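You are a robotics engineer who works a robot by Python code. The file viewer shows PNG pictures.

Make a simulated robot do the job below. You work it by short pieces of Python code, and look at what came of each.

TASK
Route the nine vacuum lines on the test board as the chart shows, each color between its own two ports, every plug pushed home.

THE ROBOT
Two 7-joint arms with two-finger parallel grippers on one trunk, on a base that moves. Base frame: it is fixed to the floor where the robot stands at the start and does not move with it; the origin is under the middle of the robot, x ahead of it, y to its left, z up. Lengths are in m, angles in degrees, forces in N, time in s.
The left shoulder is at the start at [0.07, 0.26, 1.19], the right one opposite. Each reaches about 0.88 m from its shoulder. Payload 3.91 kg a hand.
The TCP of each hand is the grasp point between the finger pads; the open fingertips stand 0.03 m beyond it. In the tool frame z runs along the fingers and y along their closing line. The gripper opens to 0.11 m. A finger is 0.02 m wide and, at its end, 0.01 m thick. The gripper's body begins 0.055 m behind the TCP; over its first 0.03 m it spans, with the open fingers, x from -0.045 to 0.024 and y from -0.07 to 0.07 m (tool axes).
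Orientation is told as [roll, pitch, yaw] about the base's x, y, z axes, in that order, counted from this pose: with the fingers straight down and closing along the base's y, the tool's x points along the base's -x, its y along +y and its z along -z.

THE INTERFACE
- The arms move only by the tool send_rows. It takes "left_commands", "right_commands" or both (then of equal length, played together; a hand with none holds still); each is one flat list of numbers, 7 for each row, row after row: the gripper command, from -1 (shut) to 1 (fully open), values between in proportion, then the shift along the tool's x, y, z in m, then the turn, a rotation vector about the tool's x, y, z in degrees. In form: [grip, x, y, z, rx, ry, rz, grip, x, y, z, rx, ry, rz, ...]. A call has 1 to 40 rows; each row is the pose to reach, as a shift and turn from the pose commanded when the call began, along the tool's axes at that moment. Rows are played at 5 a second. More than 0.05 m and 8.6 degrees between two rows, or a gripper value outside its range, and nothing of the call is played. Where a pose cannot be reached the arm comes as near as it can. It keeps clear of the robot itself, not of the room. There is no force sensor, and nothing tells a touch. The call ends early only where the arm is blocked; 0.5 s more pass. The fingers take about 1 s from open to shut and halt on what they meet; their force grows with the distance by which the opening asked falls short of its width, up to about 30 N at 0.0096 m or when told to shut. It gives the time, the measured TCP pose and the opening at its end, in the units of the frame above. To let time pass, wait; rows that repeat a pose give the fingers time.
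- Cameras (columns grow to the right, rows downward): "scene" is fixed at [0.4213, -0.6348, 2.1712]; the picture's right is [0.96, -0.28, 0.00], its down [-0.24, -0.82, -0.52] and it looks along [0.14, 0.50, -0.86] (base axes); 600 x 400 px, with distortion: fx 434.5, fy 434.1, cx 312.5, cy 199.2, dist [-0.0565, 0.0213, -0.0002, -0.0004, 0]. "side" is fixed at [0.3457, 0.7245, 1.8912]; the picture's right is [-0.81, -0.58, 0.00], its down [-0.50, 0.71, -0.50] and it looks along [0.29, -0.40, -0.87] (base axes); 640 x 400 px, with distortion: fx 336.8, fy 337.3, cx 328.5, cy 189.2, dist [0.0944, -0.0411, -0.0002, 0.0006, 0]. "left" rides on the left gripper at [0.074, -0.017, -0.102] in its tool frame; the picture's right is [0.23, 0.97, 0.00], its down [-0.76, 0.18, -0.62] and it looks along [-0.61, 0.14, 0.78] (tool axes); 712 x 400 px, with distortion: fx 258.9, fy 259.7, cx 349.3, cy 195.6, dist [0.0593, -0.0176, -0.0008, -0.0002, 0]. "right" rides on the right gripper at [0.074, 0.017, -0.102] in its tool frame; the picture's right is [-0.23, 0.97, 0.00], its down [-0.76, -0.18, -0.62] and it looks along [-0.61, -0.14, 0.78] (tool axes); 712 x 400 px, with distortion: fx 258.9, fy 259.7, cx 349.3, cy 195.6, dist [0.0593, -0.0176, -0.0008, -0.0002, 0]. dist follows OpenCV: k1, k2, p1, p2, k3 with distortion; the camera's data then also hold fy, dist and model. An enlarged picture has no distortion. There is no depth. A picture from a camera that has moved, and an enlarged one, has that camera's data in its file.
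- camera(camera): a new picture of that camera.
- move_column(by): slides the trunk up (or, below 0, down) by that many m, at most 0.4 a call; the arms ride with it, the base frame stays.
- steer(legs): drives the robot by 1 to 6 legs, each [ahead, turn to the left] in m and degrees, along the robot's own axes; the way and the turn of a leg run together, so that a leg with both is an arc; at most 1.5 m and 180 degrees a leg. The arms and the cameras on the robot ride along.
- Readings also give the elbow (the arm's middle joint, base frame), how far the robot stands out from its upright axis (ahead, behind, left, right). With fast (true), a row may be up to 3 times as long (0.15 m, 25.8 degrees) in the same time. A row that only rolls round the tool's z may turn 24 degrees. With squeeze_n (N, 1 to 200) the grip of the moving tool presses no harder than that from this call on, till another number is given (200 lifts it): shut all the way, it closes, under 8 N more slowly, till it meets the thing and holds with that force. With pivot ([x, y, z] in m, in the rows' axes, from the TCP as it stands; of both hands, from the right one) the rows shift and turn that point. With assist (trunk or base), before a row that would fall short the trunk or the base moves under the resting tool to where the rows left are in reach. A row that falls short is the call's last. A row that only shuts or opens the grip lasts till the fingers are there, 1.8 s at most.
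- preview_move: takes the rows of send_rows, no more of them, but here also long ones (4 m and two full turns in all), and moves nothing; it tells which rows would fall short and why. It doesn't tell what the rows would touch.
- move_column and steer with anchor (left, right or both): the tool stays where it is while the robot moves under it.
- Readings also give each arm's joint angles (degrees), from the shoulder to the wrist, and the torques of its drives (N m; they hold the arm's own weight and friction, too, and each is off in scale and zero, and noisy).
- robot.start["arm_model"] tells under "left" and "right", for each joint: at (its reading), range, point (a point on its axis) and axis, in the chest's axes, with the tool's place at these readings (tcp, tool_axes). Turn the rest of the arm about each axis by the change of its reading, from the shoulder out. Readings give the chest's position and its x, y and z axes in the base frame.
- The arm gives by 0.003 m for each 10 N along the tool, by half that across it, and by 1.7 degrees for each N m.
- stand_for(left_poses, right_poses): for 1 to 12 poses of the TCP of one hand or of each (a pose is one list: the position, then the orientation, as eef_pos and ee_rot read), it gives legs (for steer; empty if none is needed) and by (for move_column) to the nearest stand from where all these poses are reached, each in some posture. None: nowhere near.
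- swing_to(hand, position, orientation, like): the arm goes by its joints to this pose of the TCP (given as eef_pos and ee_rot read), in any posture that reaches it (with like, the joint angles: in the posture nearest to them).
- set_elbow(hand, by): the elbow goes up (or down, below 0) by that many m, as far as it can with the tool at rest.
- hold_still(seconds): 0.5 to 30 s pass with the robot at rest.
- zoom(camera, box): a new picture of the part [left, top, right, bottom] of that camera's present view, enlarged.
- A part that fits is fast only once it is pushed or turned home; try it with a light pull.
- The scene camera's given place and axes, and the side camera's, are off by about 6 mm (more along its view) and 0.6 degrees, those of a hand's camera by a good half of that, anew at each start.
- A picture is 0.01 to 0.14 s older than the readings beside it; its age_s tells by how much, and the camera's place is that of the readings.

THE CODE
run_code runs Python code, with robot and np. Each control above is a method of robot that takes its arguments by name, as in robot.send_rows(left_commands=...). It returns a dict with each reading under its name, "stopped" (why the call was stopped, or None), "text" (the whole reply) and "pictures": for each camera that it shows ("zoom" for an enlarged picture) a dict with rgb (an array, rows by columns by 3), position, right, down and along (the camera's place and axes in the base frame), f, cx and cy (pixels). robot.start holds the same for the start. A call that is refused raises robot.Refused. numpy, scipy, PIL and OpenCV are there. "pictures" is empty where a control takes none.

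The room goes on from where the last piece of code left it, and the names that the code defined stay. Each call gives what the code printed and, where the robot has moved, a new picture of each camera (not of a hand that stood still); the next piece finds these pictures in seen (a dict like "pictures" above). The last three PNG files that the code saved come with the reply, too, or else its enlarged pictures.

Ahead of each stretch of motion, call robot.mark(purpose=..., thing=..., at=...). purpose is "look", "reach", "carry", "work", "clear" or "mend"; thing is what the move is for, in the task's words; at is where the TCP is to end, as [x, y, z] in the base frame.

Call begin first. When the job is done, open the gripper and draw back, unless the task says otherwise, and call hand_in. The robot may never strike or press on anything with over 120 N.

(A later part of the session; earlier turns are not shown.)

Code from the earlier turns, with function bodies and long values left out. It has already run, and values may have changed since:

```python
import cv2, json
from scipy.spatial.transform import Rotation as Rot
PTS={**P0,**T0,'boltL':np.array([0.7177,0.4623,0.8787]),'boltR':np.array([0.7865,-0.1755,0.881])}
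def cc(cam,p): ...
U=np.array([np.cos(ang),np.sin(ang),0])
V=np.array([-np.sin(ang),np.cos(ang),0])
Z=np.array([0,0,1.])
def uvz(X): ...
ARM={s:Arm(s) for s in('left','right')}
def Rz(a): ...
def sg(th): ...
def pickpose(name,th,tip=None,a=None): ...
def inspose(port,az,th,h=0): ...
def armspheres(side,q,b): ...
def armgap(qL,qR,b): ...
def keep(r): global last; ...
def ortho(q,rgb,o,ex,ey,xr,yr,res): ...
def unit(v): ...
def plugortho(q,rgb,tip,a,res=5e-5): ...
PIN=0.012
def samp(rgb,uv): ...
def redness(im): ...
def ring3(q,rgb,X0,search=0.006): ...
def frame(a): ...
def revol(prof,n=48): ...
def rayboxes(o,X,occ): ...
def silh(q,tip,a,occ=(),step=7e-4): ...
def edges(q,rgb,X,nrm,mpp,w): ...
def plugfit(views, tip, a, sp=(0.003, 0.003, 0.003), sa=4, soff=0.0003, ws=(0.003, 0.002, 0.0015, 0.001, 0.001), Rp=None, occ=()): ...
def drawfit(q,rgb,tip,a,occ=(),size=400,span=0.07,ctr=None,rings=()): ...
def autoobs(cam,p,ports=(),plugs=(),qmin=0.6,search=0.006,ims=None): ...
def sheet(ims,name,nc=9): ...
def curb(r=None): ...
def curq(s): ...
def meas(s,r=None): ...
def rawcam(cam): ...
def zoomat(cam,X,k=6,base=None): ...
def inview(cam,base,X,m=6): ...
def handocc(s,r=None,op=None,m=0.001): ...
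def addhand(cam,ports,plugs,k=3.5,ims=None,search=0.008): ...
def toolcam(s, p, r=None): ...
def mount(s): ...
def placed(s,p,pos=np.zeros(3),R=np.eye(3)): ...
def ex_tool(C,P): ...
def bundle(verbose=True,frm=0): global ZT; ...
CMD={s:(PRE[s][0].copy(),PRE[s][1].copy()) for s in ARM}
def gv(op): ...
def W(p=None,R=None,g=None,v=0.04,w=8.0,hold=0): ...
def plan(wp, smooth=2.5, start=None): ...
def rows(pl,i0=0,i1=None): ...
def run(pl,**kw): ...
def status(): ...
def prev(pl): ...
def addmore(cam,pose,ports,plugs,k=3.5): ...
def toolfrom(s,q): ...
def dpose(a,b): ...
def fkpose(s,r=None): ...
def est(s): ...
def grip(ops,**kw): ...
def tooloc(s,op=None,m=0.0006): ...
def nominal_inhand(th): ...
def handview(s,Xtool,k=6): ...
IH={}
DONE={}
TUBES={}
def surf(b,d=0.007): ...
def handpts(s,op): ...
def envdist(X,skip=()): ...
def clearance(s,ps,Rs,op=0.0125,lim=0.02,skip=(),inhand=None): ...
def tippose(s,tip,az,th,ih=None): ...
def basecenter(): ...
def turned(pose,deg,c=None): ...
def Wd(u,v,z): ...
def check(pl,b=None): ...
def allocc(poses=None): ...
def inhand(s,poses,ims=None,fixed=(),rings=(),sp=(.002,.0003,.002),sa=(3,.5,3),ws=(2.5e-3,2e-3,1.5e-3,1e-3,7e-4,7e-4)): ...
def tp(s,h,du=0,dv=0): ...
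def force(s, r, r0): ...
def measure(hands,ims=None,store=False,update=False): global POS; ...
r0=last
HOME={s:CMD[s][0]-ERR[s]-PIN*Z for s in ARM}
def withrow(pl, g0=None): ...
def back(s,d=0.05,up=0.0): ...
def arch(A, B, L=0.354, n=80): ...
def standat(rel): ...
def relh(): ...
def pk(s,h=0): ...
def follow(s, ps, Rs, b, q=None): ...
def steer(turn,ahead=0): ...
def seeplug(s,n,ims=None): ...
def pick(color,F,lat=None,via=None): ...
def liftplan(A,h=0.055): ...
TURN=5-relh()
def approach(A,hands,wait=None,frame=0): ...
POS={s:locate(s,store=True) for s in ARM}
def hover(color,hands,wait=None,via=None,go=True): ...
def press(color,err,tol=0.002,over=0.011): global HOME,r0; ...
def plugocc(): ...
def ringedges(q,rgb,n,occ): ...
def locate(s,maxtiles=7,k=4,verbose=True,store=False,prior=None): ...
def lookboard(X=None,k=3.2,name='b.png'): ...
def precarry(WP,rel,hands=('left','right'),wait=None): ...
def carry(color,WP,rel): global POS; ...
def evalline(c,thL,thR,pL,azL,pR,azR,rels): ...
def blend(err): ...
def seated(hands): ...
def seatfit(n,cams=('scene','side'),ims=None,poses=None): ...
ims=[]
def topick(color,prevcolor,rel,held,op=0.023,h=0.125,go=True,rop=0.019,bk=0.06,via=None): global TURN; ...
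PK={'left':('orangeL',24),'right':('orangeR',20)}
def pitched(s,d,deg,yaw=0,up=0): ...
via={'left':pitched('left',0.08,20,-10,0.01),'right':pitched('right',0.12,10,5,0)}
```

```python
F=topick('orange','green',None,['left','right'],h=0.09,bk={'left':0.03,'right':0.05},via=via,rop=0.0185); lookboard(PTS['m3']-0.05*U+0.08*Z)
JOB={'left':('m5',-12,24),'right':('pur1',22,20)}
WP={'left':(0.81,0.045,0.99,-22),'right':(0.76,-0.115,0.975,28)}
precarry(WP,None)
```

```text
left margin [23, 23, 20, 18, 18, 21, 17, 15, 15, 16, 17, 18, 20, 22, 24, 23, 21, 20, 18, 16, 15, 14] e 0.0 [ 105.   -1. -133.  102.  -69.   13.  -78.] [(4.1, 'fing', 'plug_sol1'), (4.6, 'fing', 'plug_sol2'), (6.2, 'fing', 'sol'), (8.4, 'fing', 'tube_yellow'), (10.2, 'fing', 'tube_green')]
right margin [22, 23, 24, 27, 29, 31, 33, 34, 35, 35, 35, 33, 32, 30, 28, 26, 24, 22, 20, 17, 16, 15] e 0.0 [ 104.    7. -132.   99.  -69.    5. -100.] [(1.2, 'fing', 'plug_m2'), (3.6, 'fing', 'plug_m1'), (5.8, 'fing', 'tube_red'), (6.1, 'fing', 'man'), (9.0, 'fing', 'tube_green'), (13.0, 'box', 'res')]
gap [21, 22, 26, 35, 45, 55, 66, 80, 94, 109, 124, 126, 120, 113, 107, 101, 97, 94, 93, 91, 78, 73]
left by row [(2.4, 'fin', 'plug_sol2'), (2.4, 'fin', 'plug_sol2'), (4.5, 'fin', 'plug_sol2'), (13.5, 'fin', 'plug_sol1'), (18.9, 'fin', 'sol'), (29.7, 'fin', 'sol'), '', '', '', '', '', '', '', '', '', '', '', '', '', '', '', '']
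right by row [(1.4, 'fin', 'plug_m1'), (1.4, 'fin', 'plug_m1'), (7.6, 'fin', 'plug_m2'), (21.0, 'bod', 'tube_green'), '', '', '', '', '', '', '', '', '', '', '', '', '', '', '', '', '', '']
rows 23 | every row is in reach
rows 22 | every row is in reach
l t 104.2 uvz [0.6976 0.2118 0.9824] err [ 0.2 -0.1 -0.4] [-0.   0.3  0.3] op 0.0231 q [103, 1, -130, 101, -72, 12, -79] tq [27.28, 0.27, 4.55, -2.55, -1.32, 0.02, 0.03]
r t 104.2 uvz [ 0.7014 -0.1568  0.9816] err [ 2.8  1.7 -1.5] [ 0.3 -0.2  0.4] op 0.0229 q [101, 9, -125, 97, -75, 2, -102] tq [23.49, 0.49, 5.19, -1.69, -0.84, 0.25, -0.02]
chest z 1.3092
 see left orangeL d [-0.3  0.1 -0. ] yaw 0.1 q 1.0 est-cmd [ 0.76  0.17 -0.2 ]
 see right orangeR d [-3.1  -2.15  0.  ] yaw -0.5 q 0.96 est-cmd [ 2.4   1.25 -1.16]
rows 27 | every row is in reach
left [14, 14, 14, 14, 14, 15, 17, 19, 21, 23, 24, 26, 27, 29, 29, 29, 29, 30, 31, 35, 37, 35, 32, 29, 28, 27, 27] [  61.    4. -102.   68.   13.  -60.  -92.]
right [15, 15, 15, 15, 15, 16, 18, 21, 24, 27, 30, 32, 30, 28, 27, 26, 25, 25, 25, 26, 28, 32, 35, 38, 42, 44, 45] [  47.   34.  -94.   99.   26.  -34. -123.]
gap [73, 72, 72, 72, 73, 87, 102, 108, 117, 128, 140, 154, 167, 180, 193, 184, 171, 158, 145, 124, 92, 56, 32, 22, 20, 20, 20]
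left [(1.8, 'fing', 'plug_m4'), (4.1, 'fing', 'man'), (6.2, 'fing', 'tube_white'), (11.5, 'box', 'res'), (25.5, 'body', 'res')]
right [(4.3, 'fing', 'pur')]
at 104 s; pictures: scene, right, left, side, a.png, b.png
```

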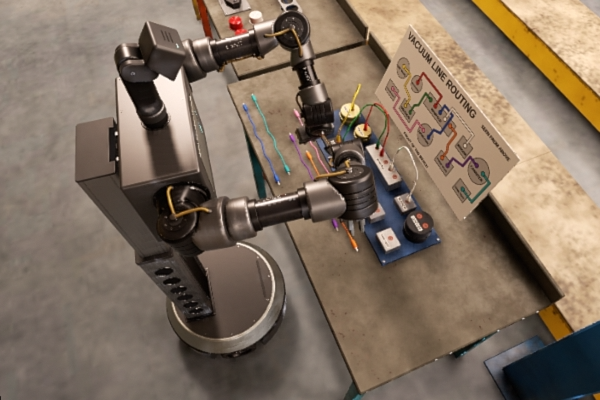

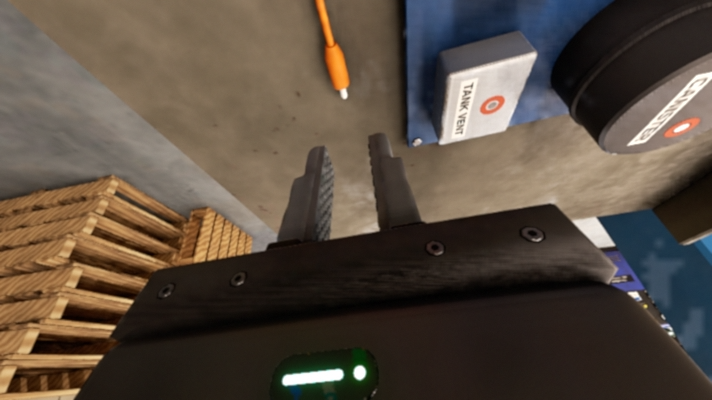

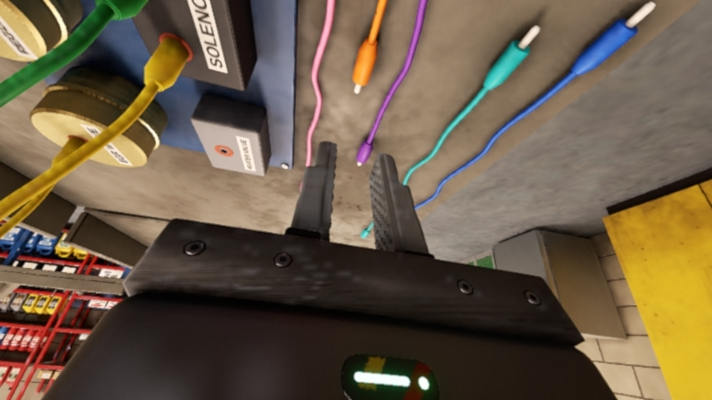

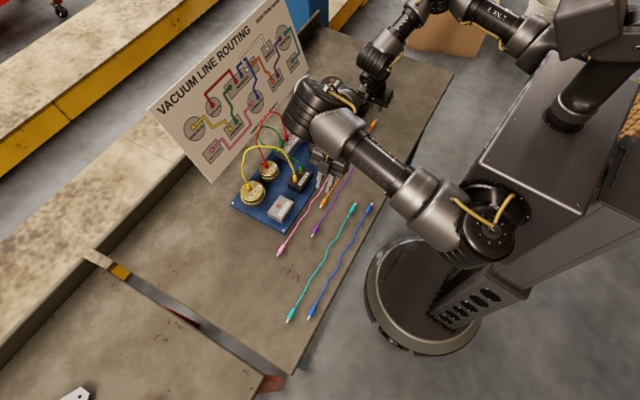

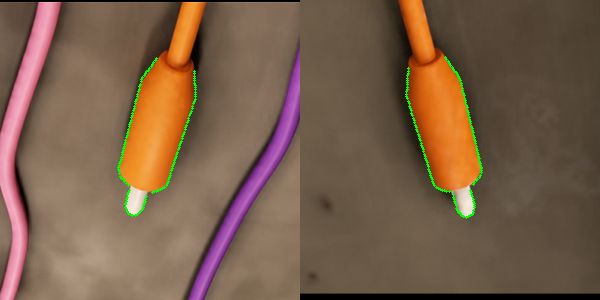

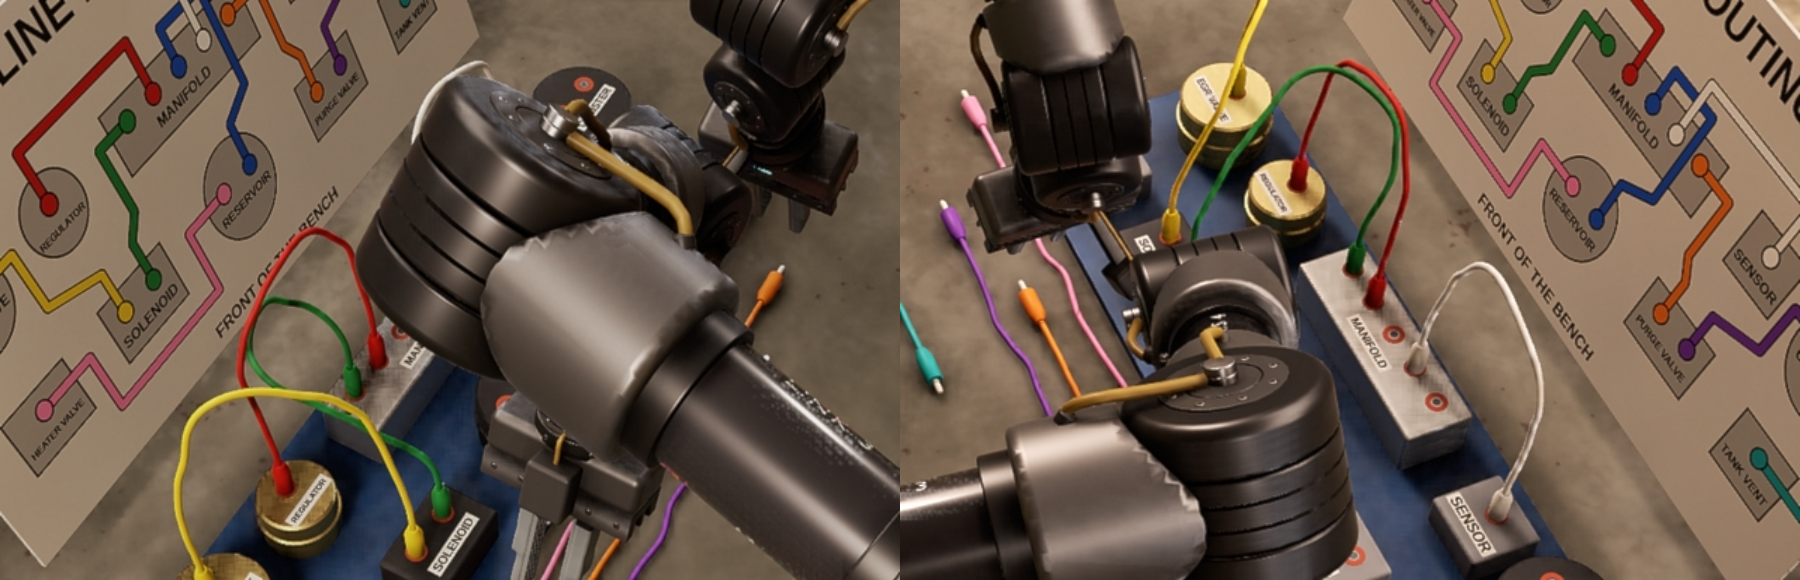

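```python
def refix():
    for s in ARM: CMD[s]=locate(s,maxtiles=4)
    ims=[];F={s:seeplug(s,PK[s][0],ims) for s in ARM};sheet(ims,'a.png',2); return F
F=refix()
JOB={'left':('m5',-11,24),'right':('pur1',24,20)}
assert all(np.linalg.norm(F[s]['tip']-PTS[PK[s][0]])<0.002 and F[s]['q'][0]>0.85 for s in ARM)
pick('orange',F); carry('orange',WP,None)
hover('orange',['left','right'],go=False);
```

```text
locate left {'sol1': 26, 'heat': 60, 'egr': 18} rms 0.19 vis-est [ 0.2  -1.06  0.25] vis-cmd [ 0.97 -0.88  0.06] [-0.06  0.12  0.27]
 locate right {'tank': 60, 'can2': 42} rms 0.13 vis-est [-0.48 -0.34  0.57] vis-cmd [ 1.91  0.92 -0.59] [ 0.32 -0.23  0.38]
 see left orangeL d [ 0.23 -0.9  -0.  ] yaw 0.4 q 1.0 est-cmd [-0.2   1.06 -0.25]
 see right orangeR d [-0.35 -0.07 -0.  ] yaw -0.1 q 0.99 est-cmd [ 0.48  0.34 -0.57]
left [(1.4, 'fing', 'table')]
right [(1.6, 'fing', 'table')]
rows 7 | every row is in reach
l t 106.2 uvz [0.6968 0.2121 0.8939] err [-0.9  1.1  1.1] [-0.1 -0.1 -0.3] op 0.0126 q [92, -2, -135, 92, -69, 5, -82] tq [27.15, -0.3, 3.71, -2.32, -1.18, 0.01, -0.05]
r t 106.2 uvz [ 0.6975 -0.159   0.8912] err [-0.9 -0.3 -1.9] [-0.   0.1 -0.1] op 0.0121 q [91, 6, -131, 89, -69, -3, -104] tq [22.69, -0.11, 4.81, -1.16, -0.71, 0.22, 0.04]
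chest z 1.3069
left margin [14, 14, 14, 15, 17, 20, 22, 23, 25, 26, 28, 29, 29, 29, 29, 30, 31, 32, 31] e 0.0 [  83.   17. -116.  112.  -13.  -77.  -57.] [(5.1, 'plug', 'table'), (6.7, 'fing', 'table')]
right margin [15, 15, 16, 17, 19, 22, 25, 27, 30, 32, 30, 28, 27, 26, 25, 24, 24, 25, 25] e 0.0 [  54.   52.  -92.  119.   15.  -34. -118.] [(5.2, 'plug', 'table'), (6.8, 'fing', 'table')]
gap [71, 69, 70, 85, 95, 103, 114, 125, 138, 152, 166, 179, 192, 179, 167, 155, 145, 138, 136]
span [322, 320, 316, 305, 291, 275, 260, 246, 233, 222, 211, 202, 194, 187, 181, 175, 171, 169, 168]
rows 19 | every row is in reach
l t 110.6 uvz [0.7853 0.0558 1.0284] err [-0.4  1.   0.6] [ 0.1 -0.3 -0. ] op 0.0125 q [90, 11, -120, 112, -35, -76, -29] tq [27.35, -0.89, 6.48, -0.01, 0.89, -0.51, -0.04]
r t 110.6 uvz [ 0.7358 -0.1274  1.0104] err [-1.  -0.1 -0.8] [ 0.  -0.2 -0.3] op 0.012 q [63, 51, -105, 119, 22, -34, -116] tq [15.83, 3.6, 7.45, 3.26, 1.61, 0.7, 0.0]
chest z 1.306
 locate left {'res1': 22, 'pur1': 60, 'pur2': 60, 'm3': 60, 'm4': 26, 'm2': 29, 'm5': 59, 'm1': 25, 'sol1': 26, 'reg': 25, 'sen': 31, 'can1': 24, 'tank': 60} rms 0.12 vis-est [-0.2   0.19  0.27] vis-cmd [-0.51  0.91  1.32] [ 0.   -0.22 -0.16]
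 locate right {'tank': 18, 'can1': 51, 'can2': 53, 'res2': 36, 'res1': 32, 'sol2': 10, 'sen': 26, 'm5': 37, 'm4': 27, 'm3': 60, 'm2': 31, 'm1': 27, 'heat': 60} rms 0.17 vis-est [ 0.19 -0.4   0.01] vis-cmd [-0.78 -0.84 -0.77] [-0.13 -0.29 -0.3 ]
 inhand left tip [-2.437e+01  2.000e-02  4.059e+01] d [-0.49  0.02  1.31] th 23.7 ay -0.0 n [28, 120] q [1.   0.92] off [[0.0, 0.0], [0.0, -0.02]] sd [0.12 0.18 0.15]
 inhand right tip [-24.93   0.11  35.79] d [ 0.13  0.11 -1.33] th 19.1 ay 0.3 n [32, 124] q [1.   0.91] off [[-0.0, 0.0], [0.02, -0.03]] sd [0.1  0.18 0.15]
left margin [34, 39, 38, 34, 31, 29, 28, 28] e 0.0 [ 62.   5. -97.  73.  13. -64. -96.] [(4.9, 'plug', 'man'), (10.8, 'fing', 'plug_m4'), (11.5, 'fing', 'tube_white')]
right margin [25, 27, 30, 34, 37, 40, 41, 41] e 0.0 [  50.   37.  -93.  103.   23.  -34. -121.] [(5.0, 'plug', 'pur')]
gap [130, 108, 75, 43, 26, 20, 20, 20]
span [164, 152, 136, 126, 124, 125, 125, 125]
rows 8 | every row is in reach
at 111 s; pictures: scene, right, left, side, a.png
```

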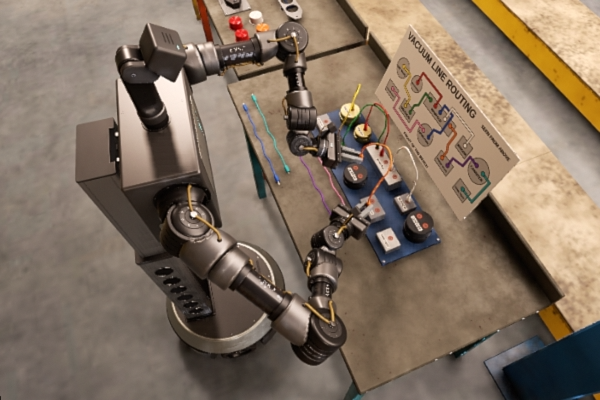

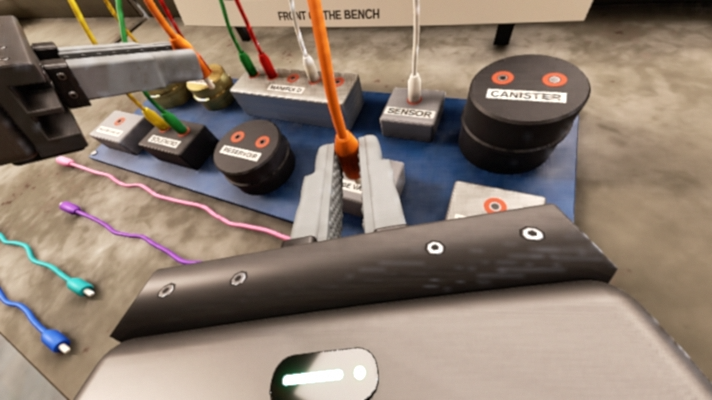

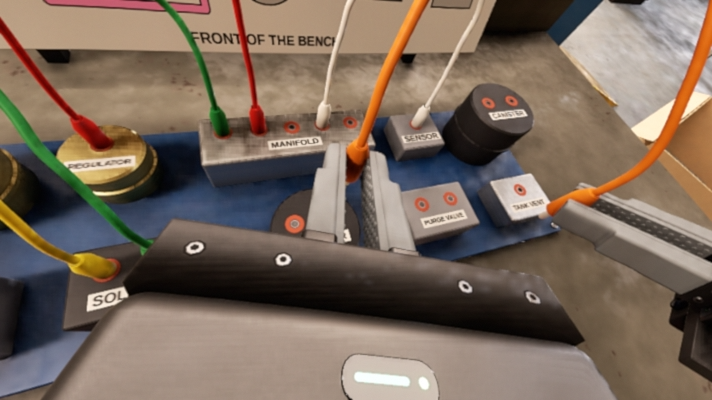

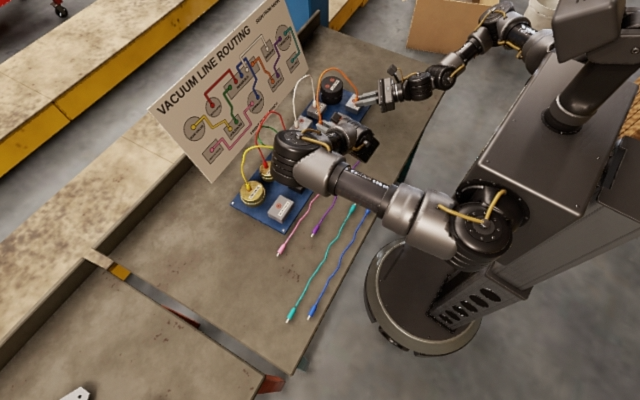

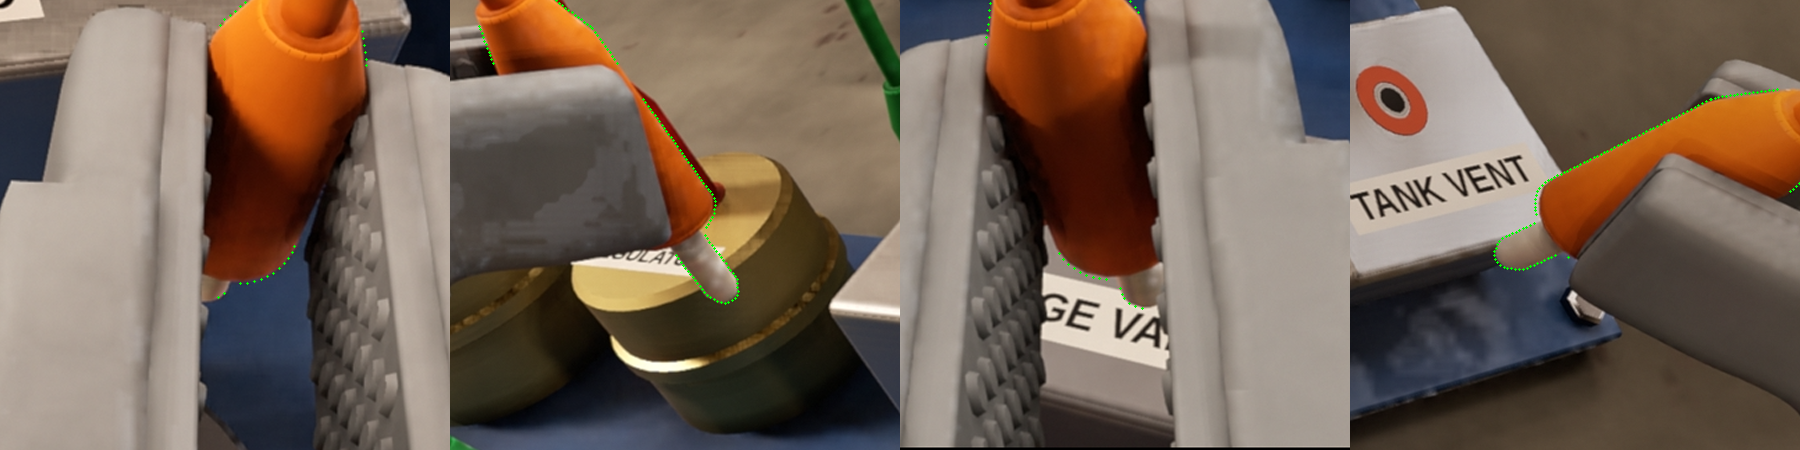

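```python
def seatfit2(n,ims=None,cams=('left','right')):
    occ=allocc(POS); Rb=np.stack([U,V,Z],1); views=[]
    occ=occ+[(PTS[n],Rb,[(-.02,.02),(-.02,.02),(-.03,-0.0016)])]+[o for o in plugocc() if np.linalg.norm(o[0]-PTS[n])>1e-6]
    for c in cams:
        base=placed(c,rawcam(c),*POS[c]) if c in ARM else rawcam(c); X=PTS[n]+0.016*Z
        if not inview(c,base,X,15) or rayboxes(cc(c,base)['position'],np.array([X,X+0.012*Z,X-0.01*Z]),occ).any(): continue
        z=zoomat(c,X,5 if c in ARM else 6,base); z=placed(c,z,*POS[c]) if c in ARM else z; views.append((cc(c,z),z['rgb']))
    if not views: print(n,'not seen'); return
    f=plugfit(views,PTS[n]-0.0125*Z,-Z,sp=(1.5e-4,1.5e-4,.003),sa=1.5,soff=6e-5,ws=(2e-3,1.5e-3,1e-3,7e-4,7e-4),Rp=Rb,occ=occ)
    print(n,DONE.get(n),'tip',(uvz(f['tip']-PTS[n])*1e3).round(2),'tilt',np.degrees(uvz(f['a'])[:2]).round(1),f['n'],np.round(f['q'],2),'sd',(f['sd'][2]*1e3).round(2))
    if ims is not None:
        for q,rgb in views: im=drawfit(q,rgb,f['tip'],f['a'],occ,size=300,span=0.055,ctr=PTS[n]+0.014*Z); cv2.putText(im,n,(3,14),0,.5,(255,255,0)); ims.append(im)
ims=[]
for n in['m1','m2','m4','sen','reg','sol1','sol2']: seatfit2(n,ims)
sheet(ims,'b.png',6)
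hover('orange',['left','right'])
ims=[];err=measure(ARM,ims);sheet(ims,'a.png',4)
```

```text
m1 green tip [  0.06  -0.09 -13.69] tilt [-0.6 -0.2] [108, 132] [0.91 0.91] sd 0.14
m2 red tip [  0.02  -0.   -13.25] tilt [-0.2 -0. ] [100, 127] [0.92 0.87] sd 0.16
m4 white tip [-1.000e-02  2.000e-02 -1.259e+01] tilt [-0.2  0.2] [97, 118] [0.91 0.85] sd 0.18
sen white tip [  0.07  -0.05 -12.15] tilt [-0.2  0. ] [105, 110] [0.96 0.93] sd 0.15
reg red tip [  0.     0.02 -11.98] tilt [0.9 0.8] [153] [0.88] sd 0.38
sol1 yellow tip [ -0.08   0.05 -12.92] tilt [-0.  -0.3] [136, 102] [0.94 0.91] sd 0.15
sol2 green tip [ -0.05   0.02 -12.89] tilt [-0.6 -0.4] [138] [0.86] sd 0.23
left margin [34, 39, 38, 34, 31, 29, 28, 28] e 0.0 [ 62.   5. -97.  73.  13. -64. -96.] [(4.9, 'plug', 'man'), (10.8, 'fing', 'plug_m4'), (11.5, 'fing', 'tube_white')]
right margin [25, 27, 30, 34, 37, 40, 41, 41] e 0.0 [  50.   37.  -93.  103.   23.  -34. -121.] [(5.0, 'plug', 'pur')]
gap [130, 108, 75, 43, 26, 20, 20, 20]
span [164, 152, 136, 126, 124, 125, 125, 125]
rows 8 | every row is in reach
l t 112.6 uvz [ 0.8974 -0.0049  0.9586] err [-1.1 -0.9 -1.2] [ 0.  -0.1 -0.1] op 0.0125 q [81, -4, -124, 71, -26, -60, -33] tq [30.51, -1.24, 6.06, -2.31, 1.03, -0.61, -0.02]
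r t 112.6 uvz [ 0.7877 -0.0725  0.9452] err [-1.4  0.5 -1.4] [-0.   0.3 -0.2] op 0.012 q [57, 36, -104, 102, 28, -35, -117] tq [17.93, 2.19, 7.5, 3.21, 1.79, 0.72, -0.04]
chest z 1.3063
 locate left {'m4': 27, 'm3': 60, 'm2': 26, 'sen': 26, 'm1': 29, 'can1': 57, 'can2': 46, 'tank': 25} rms 0.13 vis-est [-0.02  0.1   1.24] vis-cmd [-1.04 -0.88 -0.22] [-0.05 -0.   -0.02]
 locate right {'pur1': 14, 'pur2': 58, 'res2': 28, 'tank': 60, 'sen': 29, 'm5': 27, 'can1': 59} rms 0.18 vis-est [ 0.36 -0.48  0.49] vis-cmd [-1.32  0.02 -0.35] [-0.04  0.14 -0.  ]
 inhand left tip [-2.446e+01 -1.000e-02  4.086e+01] d [-0.09 -0.04  0.27] th 24.1 ay 0.0 n [27, 63] q [1.   0.44] off [[-0.0, 0.0], [-0.0, -0.01]] sd [0.3  0.16 0.26]
left tip-port mm [-0.83 -0.93  4.6 ] tilt [ 0.4  -0.17]
 inhand right tip [-25.32   0.07  36.36] d [-0.4  -0.04  0.58] th 19.5 ay 0.1 n [30, 0] q [1. 0.] off [[-0.0, 0.0], [0.0, 0.0]] sd [0.72 0.59 1.23]
right tip-port mm [-1.04  0.2   4.02] tilt [0.19 0.27]
at 113 s; pictures: scene, right, left, side, b.png, a.png
```

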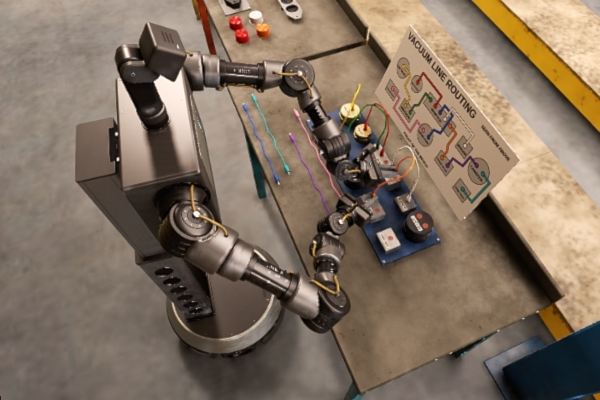

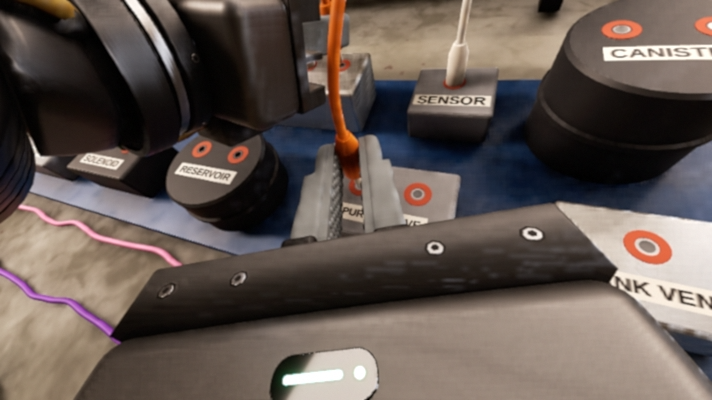

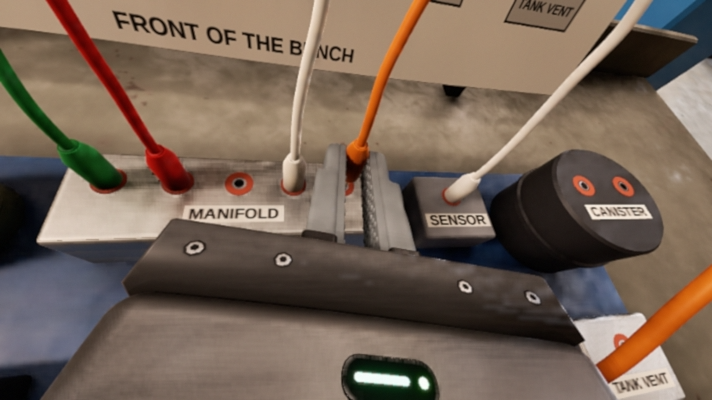

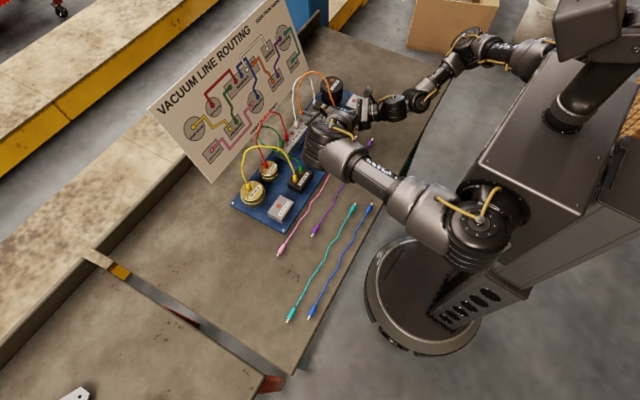

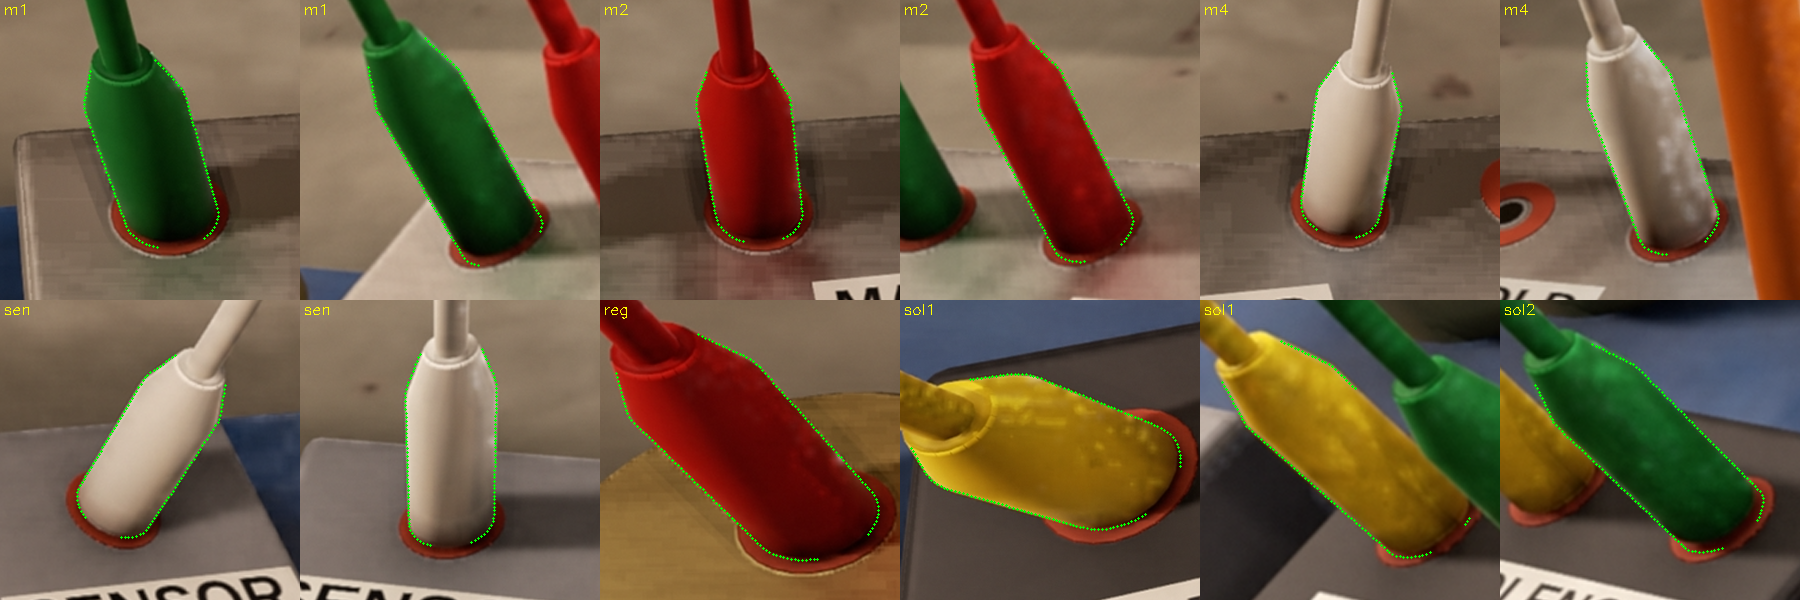

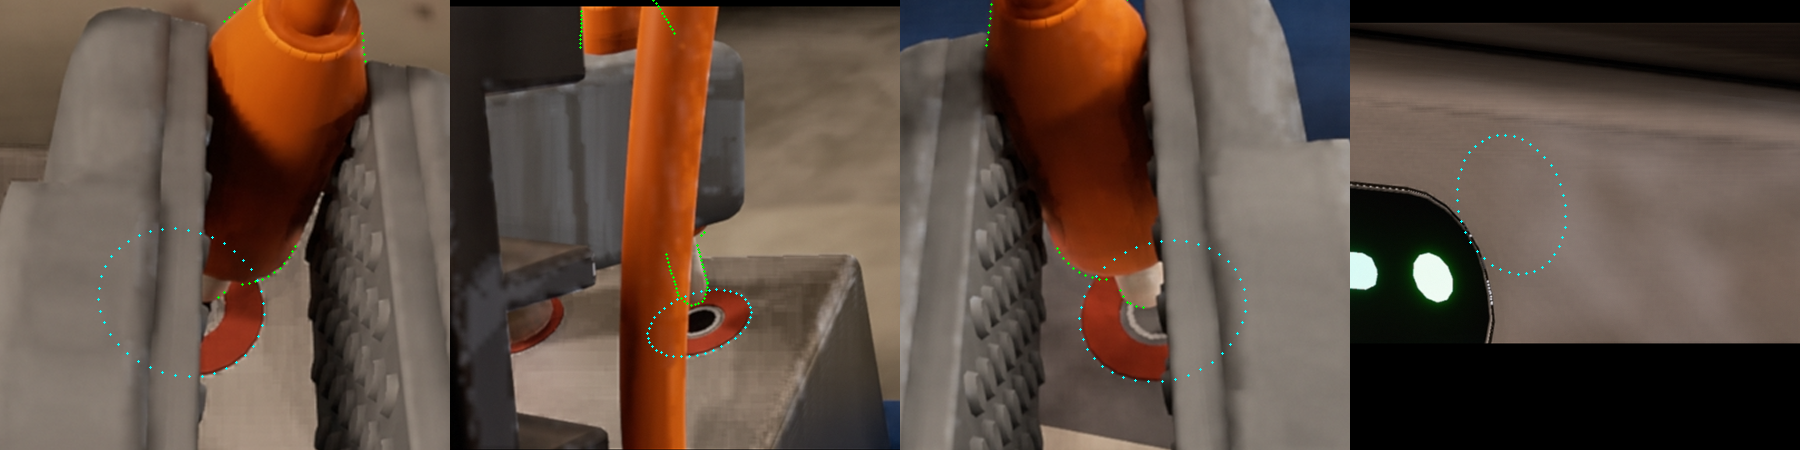

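```python
def press(color,err,tol=0.0025,over=0.012,pull=0.002):
    global HOME,r0
    hands=list(err)
    for s in hands: assert np.linalg.norm(err[s][:2])<tol and 0.002<err[s][2]<0.008,'alignment'
    r0=last; HOME={s:CMD[s][0]-err[s]-PIN*Z for s in hands}
    robot.mark(purpose='work',thing=color+' vacuum line plug',at=HOME[hands[0]].round(3).tolist())
    run(plan({s:[W(HOME[s]+(PIN+0.0025)*Z,v=0.002),W(HOME[s]-over*Z,v=0.005)] for s in hands},smooth=1.5)); print('push force',[force(s,last,r0) for s in hands])
    run(plan({s:[W(HOME[s]+pull*Z,v=0.007)] for s in hands},smooth=1.0)); print('pull force',[force(s,last,r0) for s in hands])
press('orange',blend(err))
ims=[];measure(ARM,ims);sheet(ims,'a.png',4);seated(ARM)
```

```text
l t 114.6 uvz [ 0.8969 -0.0041  0.9419] err [-2.5 -1.1 10.8] [-0.3 -1.7  0.3] op 0.0125 q [79, -6, -128, 67, -21, -60, -33] tq [11.74, -1.45, 0.79, 1.93, -1.39, 1.93, 0.07]
r t 114.6 uvz [ 0.7891 -0.0718  0.9285] err [-1.1  1.2 10.2] [ 0.6 -1.  -0.2] op 0.012 q [54, 34, -104, 98, 31, -32, -118] tq [7.53, 3.39, -0.42, 1.33, -2.32, -0.5, 0.06]
chest z 1.3074
push force [array([-11.7,   7. , -14.7]), array([ -3.7,   1. , -16.3])]
l t 115.5 uvz [ 0.8984 -0.0025  0.9415] err [-1.   0.6 -3.6] [-0.  -0.1 -0. ] op 0.0125 q [80, -5, -126, 69, -23, -60, -34] tq [32.36, -1.41, 6.05, -3.45, 1.52, -0.84, -0.1]
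r t 115.5 uvz [ 0.7896 -0.072   0.9287] err [-0.6  1.1 -3.6] [-0.2  0.5  0. ] op 0.012 q [55, 35, -104, 100, 28, -34, -117] tq [19.95, 2.45, 8.78, 4.62, 2.51, 1.05, 0.01]
chest z 1.3063
pull force [array([ 4.4, -2.3,  0.2]), array([-2.9, -1.2,  4.7])]
 locate left {'m4': 26, 'm3': 60, 'm2': 26, 'sen': 26, 'm1': 29, 'can1': 55, 'can2': 48, 'tank': 35} rms 0.14 vis-est [-0.17 -0.44  0.13] vis-cmd [-0.9  -0.97 -2.53] [-0.07 -0.01 -0.  ]
 locate right {'pur2': 60, 'tank': 60, 'sen': 29} rms 0.14 vis-est [ 0.03 -1.2   0.32] vis-cmd [-1.14 -0.01 -2.96] [-0.12  0.26  0.1 ]
 inhand left tip [-24.58  -0.07  39.87] d [-0.21 -0.09 -0.72] th 23.2 ay 0.1 n [28, 62] q [0.68 0.26] off [[-0.0, -0.0], [-0.01, 0.0]] sd [0.35 0.17 0.28]
left tip-port mm [ -0.67   0.14 -12.12] tilt [-0.5  -0.06]
 inhand right tip [-24.91   0.13  36.6 ] d [0.01 0.03 0.82] th 20.8 ay 0.1 n [32, 0] q [0.81 0.  ] off [[0.0, -0.0], [0.0, 0.0]] sd [0.71 0.58 1.3 ]
right tip-port mm [  0.62   0.15 -12.64] tilt [1.2  0.68]
left depth by first fit [  0.04  -0.09 -12.22]
right depth by first fit [ -0.09  -0.15 -12.39]
at 115 s; pictures: scene, right, left, side, a.png
```

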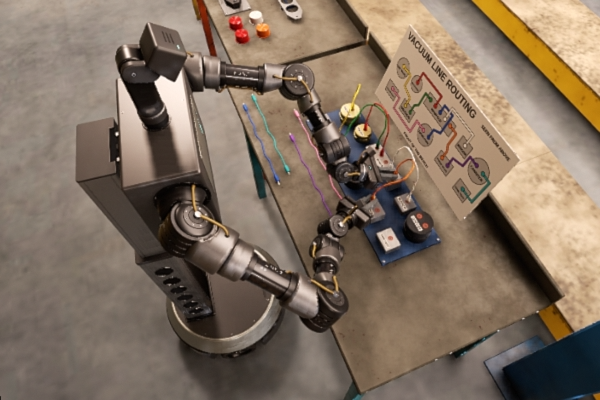

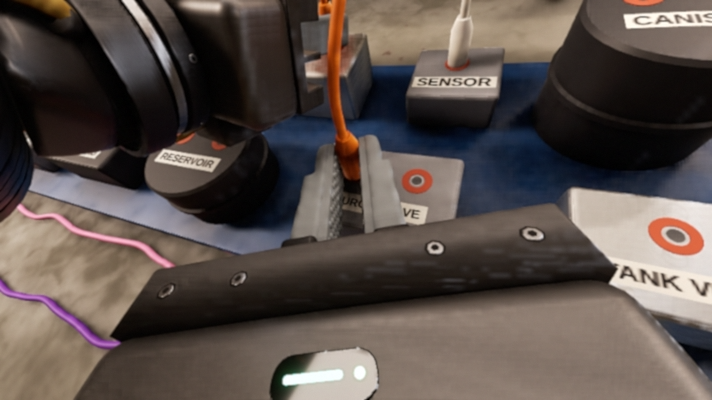

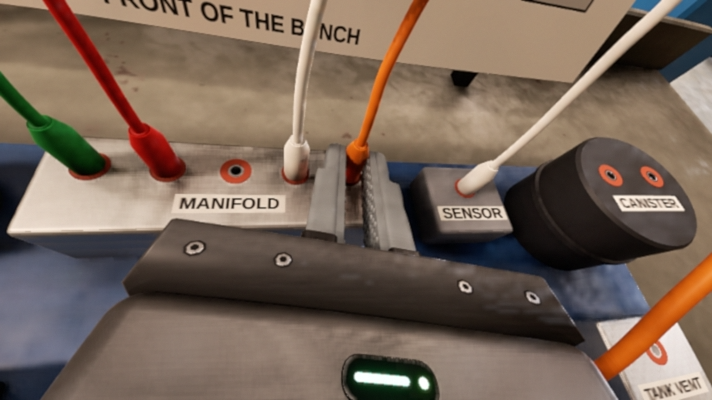

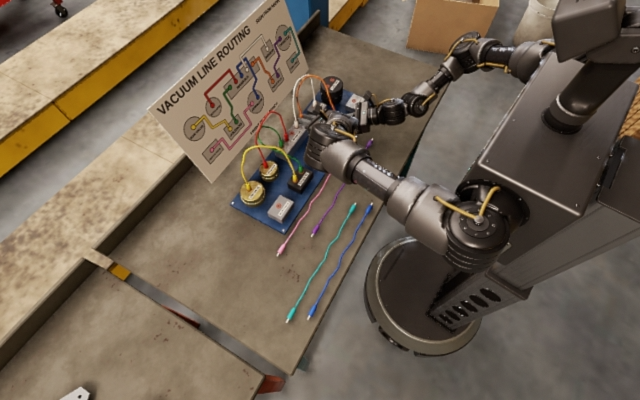

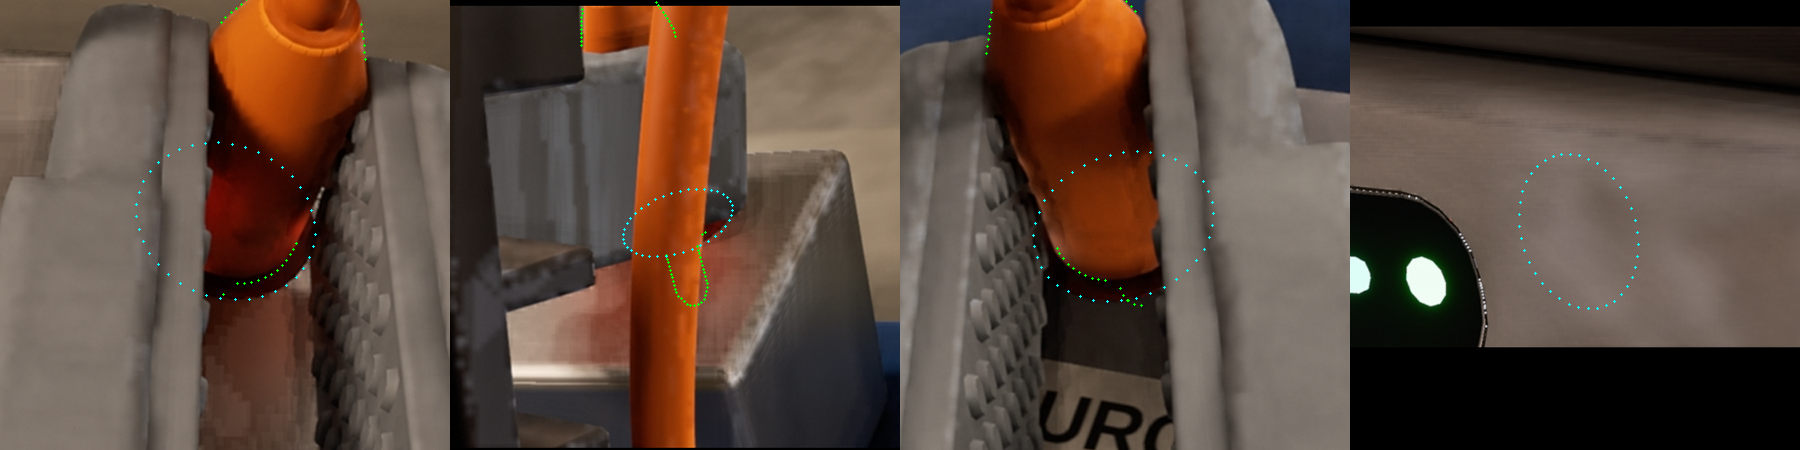

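```python
DONE.update(m5='orange',pur1='orange'); TUBES['orange']=arch(PTS['m5'],PTS['pur1'],0.354)
PK={'left':('purpleL',20),'right':('purpleR',22)}
via={'left':pitched('left',0.15,8,-5,0),'right':pitched('right',0.08,15,5,0.01)}
topick('purple','orange',None,['left','right'],go=False,h=0.09,bk={'left':0.05,'right':0.03},via=via,rop=0.0185)
```

```text
left margin [26, 26, 25, 25, 24, 18, 15, 18, 22, 24, 25, 24, 24, 23, 23, 22, 20, 18, 16, 15, 14] e 0.0 [ 106.   18. -133.  119.  -70.    0.  -79.] [(2.7, 'fing', 'plug_m4'), (3.6, 'fing', 'plug_m5'), (6.6, 'fing', 'tube_white'), (7.9, 'fing', 'man'), (8.7, 'fing', 'tube_orange'), (14.8, 'box', 'res')]
right margin [44, 43, 41, 38, 33, 28, 25, 25, 25, 25, 26, 27, 29, 28, 26, 24, 22, 20, 18, 16, 15] e 0.0 [ 105.   -7. -130.   99.  -69.   11.  -87.] [(4.1, 'fing', 'plug_pur1'), (7.0, 'fing', 'pur'), (9.1, 'fing', 'tube_orange')]
gap [20, 22, 27, 38, 54, 68, 80, 96, 115, 132, 143, 137, 131, 124, 118, 113, 109, 107, 108, 96, 91]
left by row [(1.4, 'fin', 'plug_m5'), (1.4, 'fin', 'plug_m5'), (8.7, 'fin', 'plug_m4'), (22.0, 'bod', 'tube_orange'), '', '', '', '', '', '', '', '', '', '', '', '', '', '', '', '', '']
right by row [(1.9, 'fin', 'plug_pur1'), (1.9, 'fin', 'plug_pur1'), (3.0, 'fin', 'plug_pur1'), (14.3, 'fin', 'plug_pur1'), (23.0, 'fin', 'pur'), '', '', '', '', '', '', '', '', '', '', '', '', '', '', '', '']
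rows 23 | every row is in reach
rows 21 | every row is in reach
NOT RUN
at 115 s; pictures: scene, side
```

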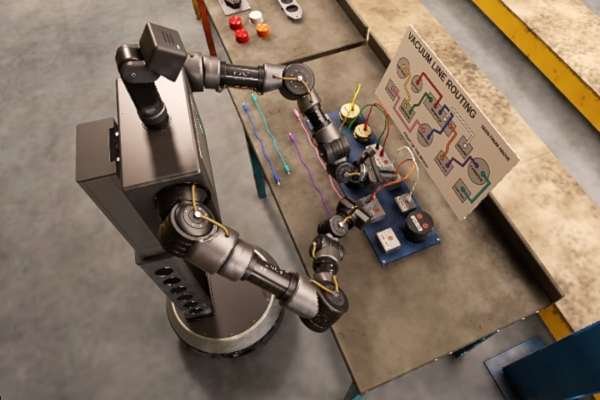

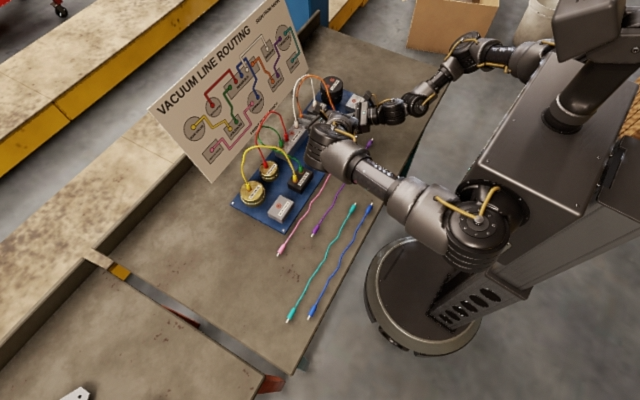

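```python
F=topick('purple','orange',None,['left','right'],h=0.09,bk={'left':0.05,'right':0.03},via=via,rop=0.0185); F=refix(); lookboard(PTS['m5']-0.05*U+0.08*Z)
JOB={'left':('pur2',-17,20),'right':('can1',18,22)}
WP={'left':(0.755,-0.07,0.975,-30),'right':(0.80,-0.235,1.0,22)}
precarry(WP,None)
```

```text
left margin [26, 26, 25, 25, 24, 18, 15, 18, 22, 24, 25, 24, 24, 23, 23, 22, 20, 18, 16, 15, 14] e 0.0 [ 106.   18. -133.  119.  -70.    0.  -79.] [(2.7, 'fing', 'plug_m4'), (3.6, 'fing', 'plug_m5'), (6.6, 'fing', 'tube_white'), (7.9, 'fing', 'man'), (8.7, 'fing', 'tube_orange'), (14.8, 'box', 'res')]
right margin [44, 43, 41, 38, 33, 28, 25, 25, 25, 25, 26, 27, 29, 28, 26, 24, 22, 20, 18, 16, 15] e 0.0 [ 105.   -7. -130.   99.  -69.   11.  -87.] [(4.1, 'fing', 'plug_pur1'), (7.0, 'fing', 'pur'), (9.1, 'fing', 'tube_orange')]
gap [20, 22, 27, 38, 54, 68, 80, 96, 115, 132, 143, 137, 131, 124, 118, 113, 109, 107, 108, 96, 91]
left by row [(1.4, 'fin', 'plug_m5'), (1.4, 'fin', 'plug_m5'), (8.7, 'fin', 'plug_m4'), (22.0, 'bod', 'tube_orange'), '', '', '', '', '', '', '', '', '', '', '', '', '', '', '', '', '']
right by row [(1.9, 'fin', 'plug_pur1'), (1.9, 'fin', 'plug_pur1'), (3.0, 'fin', 'plug_pur1'), (14.3, 'fin', 'plug_pur1'), (23.0, 'fin', 'pur'), '', '', '', '', '', '', '', '', '', '', '', '', '', '', '', '']
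rows 23 | every row is in reach
rows 21 | every row is in reach
l t 121.0 uvz [0.6689 0.3145 0.9831] err [-0.7 -1.1  0.3] [ 0.1  0.2 -0.1] op 0.0232 q [102, 20, -128, 118, -75, -1, -80] tq [26.02, -1.19, 4.99, -1.2, -1.06, 0.1, 0.05]
r t 121.0 uvz [ 0.6694 -0.0643  0.984 ] err [-1.3  1.2  0.9] [0.2 0.3 0. ] op 0.0234 q [103, -6, -128, 98, -72, 10, -88] tq [21.92, 2.27, 5.04, -1.57, -0.83, 0.12, 0.04]
chest z 1.3088
 see left purpleL d [ 1.28  1.34 -0.  ] yaw 0.6 q 0.99 est-cmd [-1.04 -1.51 -0.06]
 see right purpleR d [-1.02 -0.66 -0.  ] yaw -1.9 q 0.93 est-cmd [-0.3   0.3   0.92]
 locate left {'heat': 60} rms 0.11 vis-est [-0.05 -0.4  -0.33] vis-cmd [-1.08 -1.91 -0.39] [ 0.12  0.24 -0.13]
 locate right {'pur1': 16, 'pur2': 60, 'tank': 60, 'can1': 33, 'can2': 24} rms 0.17 vis-est [ 0.46  0.77 -0.03] vis-cmd [0.15 1.07 0.89] [0.04 0.33 0.1 ]
 see left purpleL d [-0.2  -0.58 -0.  ] yaw 0.5 q 0.99 est-cmd [0.05 0.4  0.33]
 see right purpleR d [-1.53 -0.16 -0.  ] yaw -1.7 q 0.93 est-cmd [-0.46 -0.77  0.03]
rows 26 | every row is in reach
left [14, 14, 14, 14, 14, 15, 18, 20, 22, 24, 23, 23, 24, 24, 26, 28, 31, 32, 26, 22, 20, 18, 17, 16, 15, 15] [  62.   -8. -120.   71.   24.  -72.  -88.]
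right [15, 15, 14, 14, 15, 16, 18, 21, 23, 26, 29, 30, 29, 29, 28, 29, 29, 30, 32, 37, 43, 49, 54, 57, 60, 61] [  54.   39.  -82.   83.    4.  -20. -110.]
gap [88, 89, 91, 92, 94, 109, 116, 123, 133, 145, 157, 171, 184, 197, 198, 184, 170, 157, 142, 122, 96, 76, 67, 65, 65, 65]
left [(2.9, 'fing', 'plug_pur1'), (4.4, 'fing', 'pur'), (7.4, 'fing', 'tube_orange')]
right [(4.2, 'fing', 'can')]
at 121 s; pictures: scene, right, left, side, a.png, b.png
```

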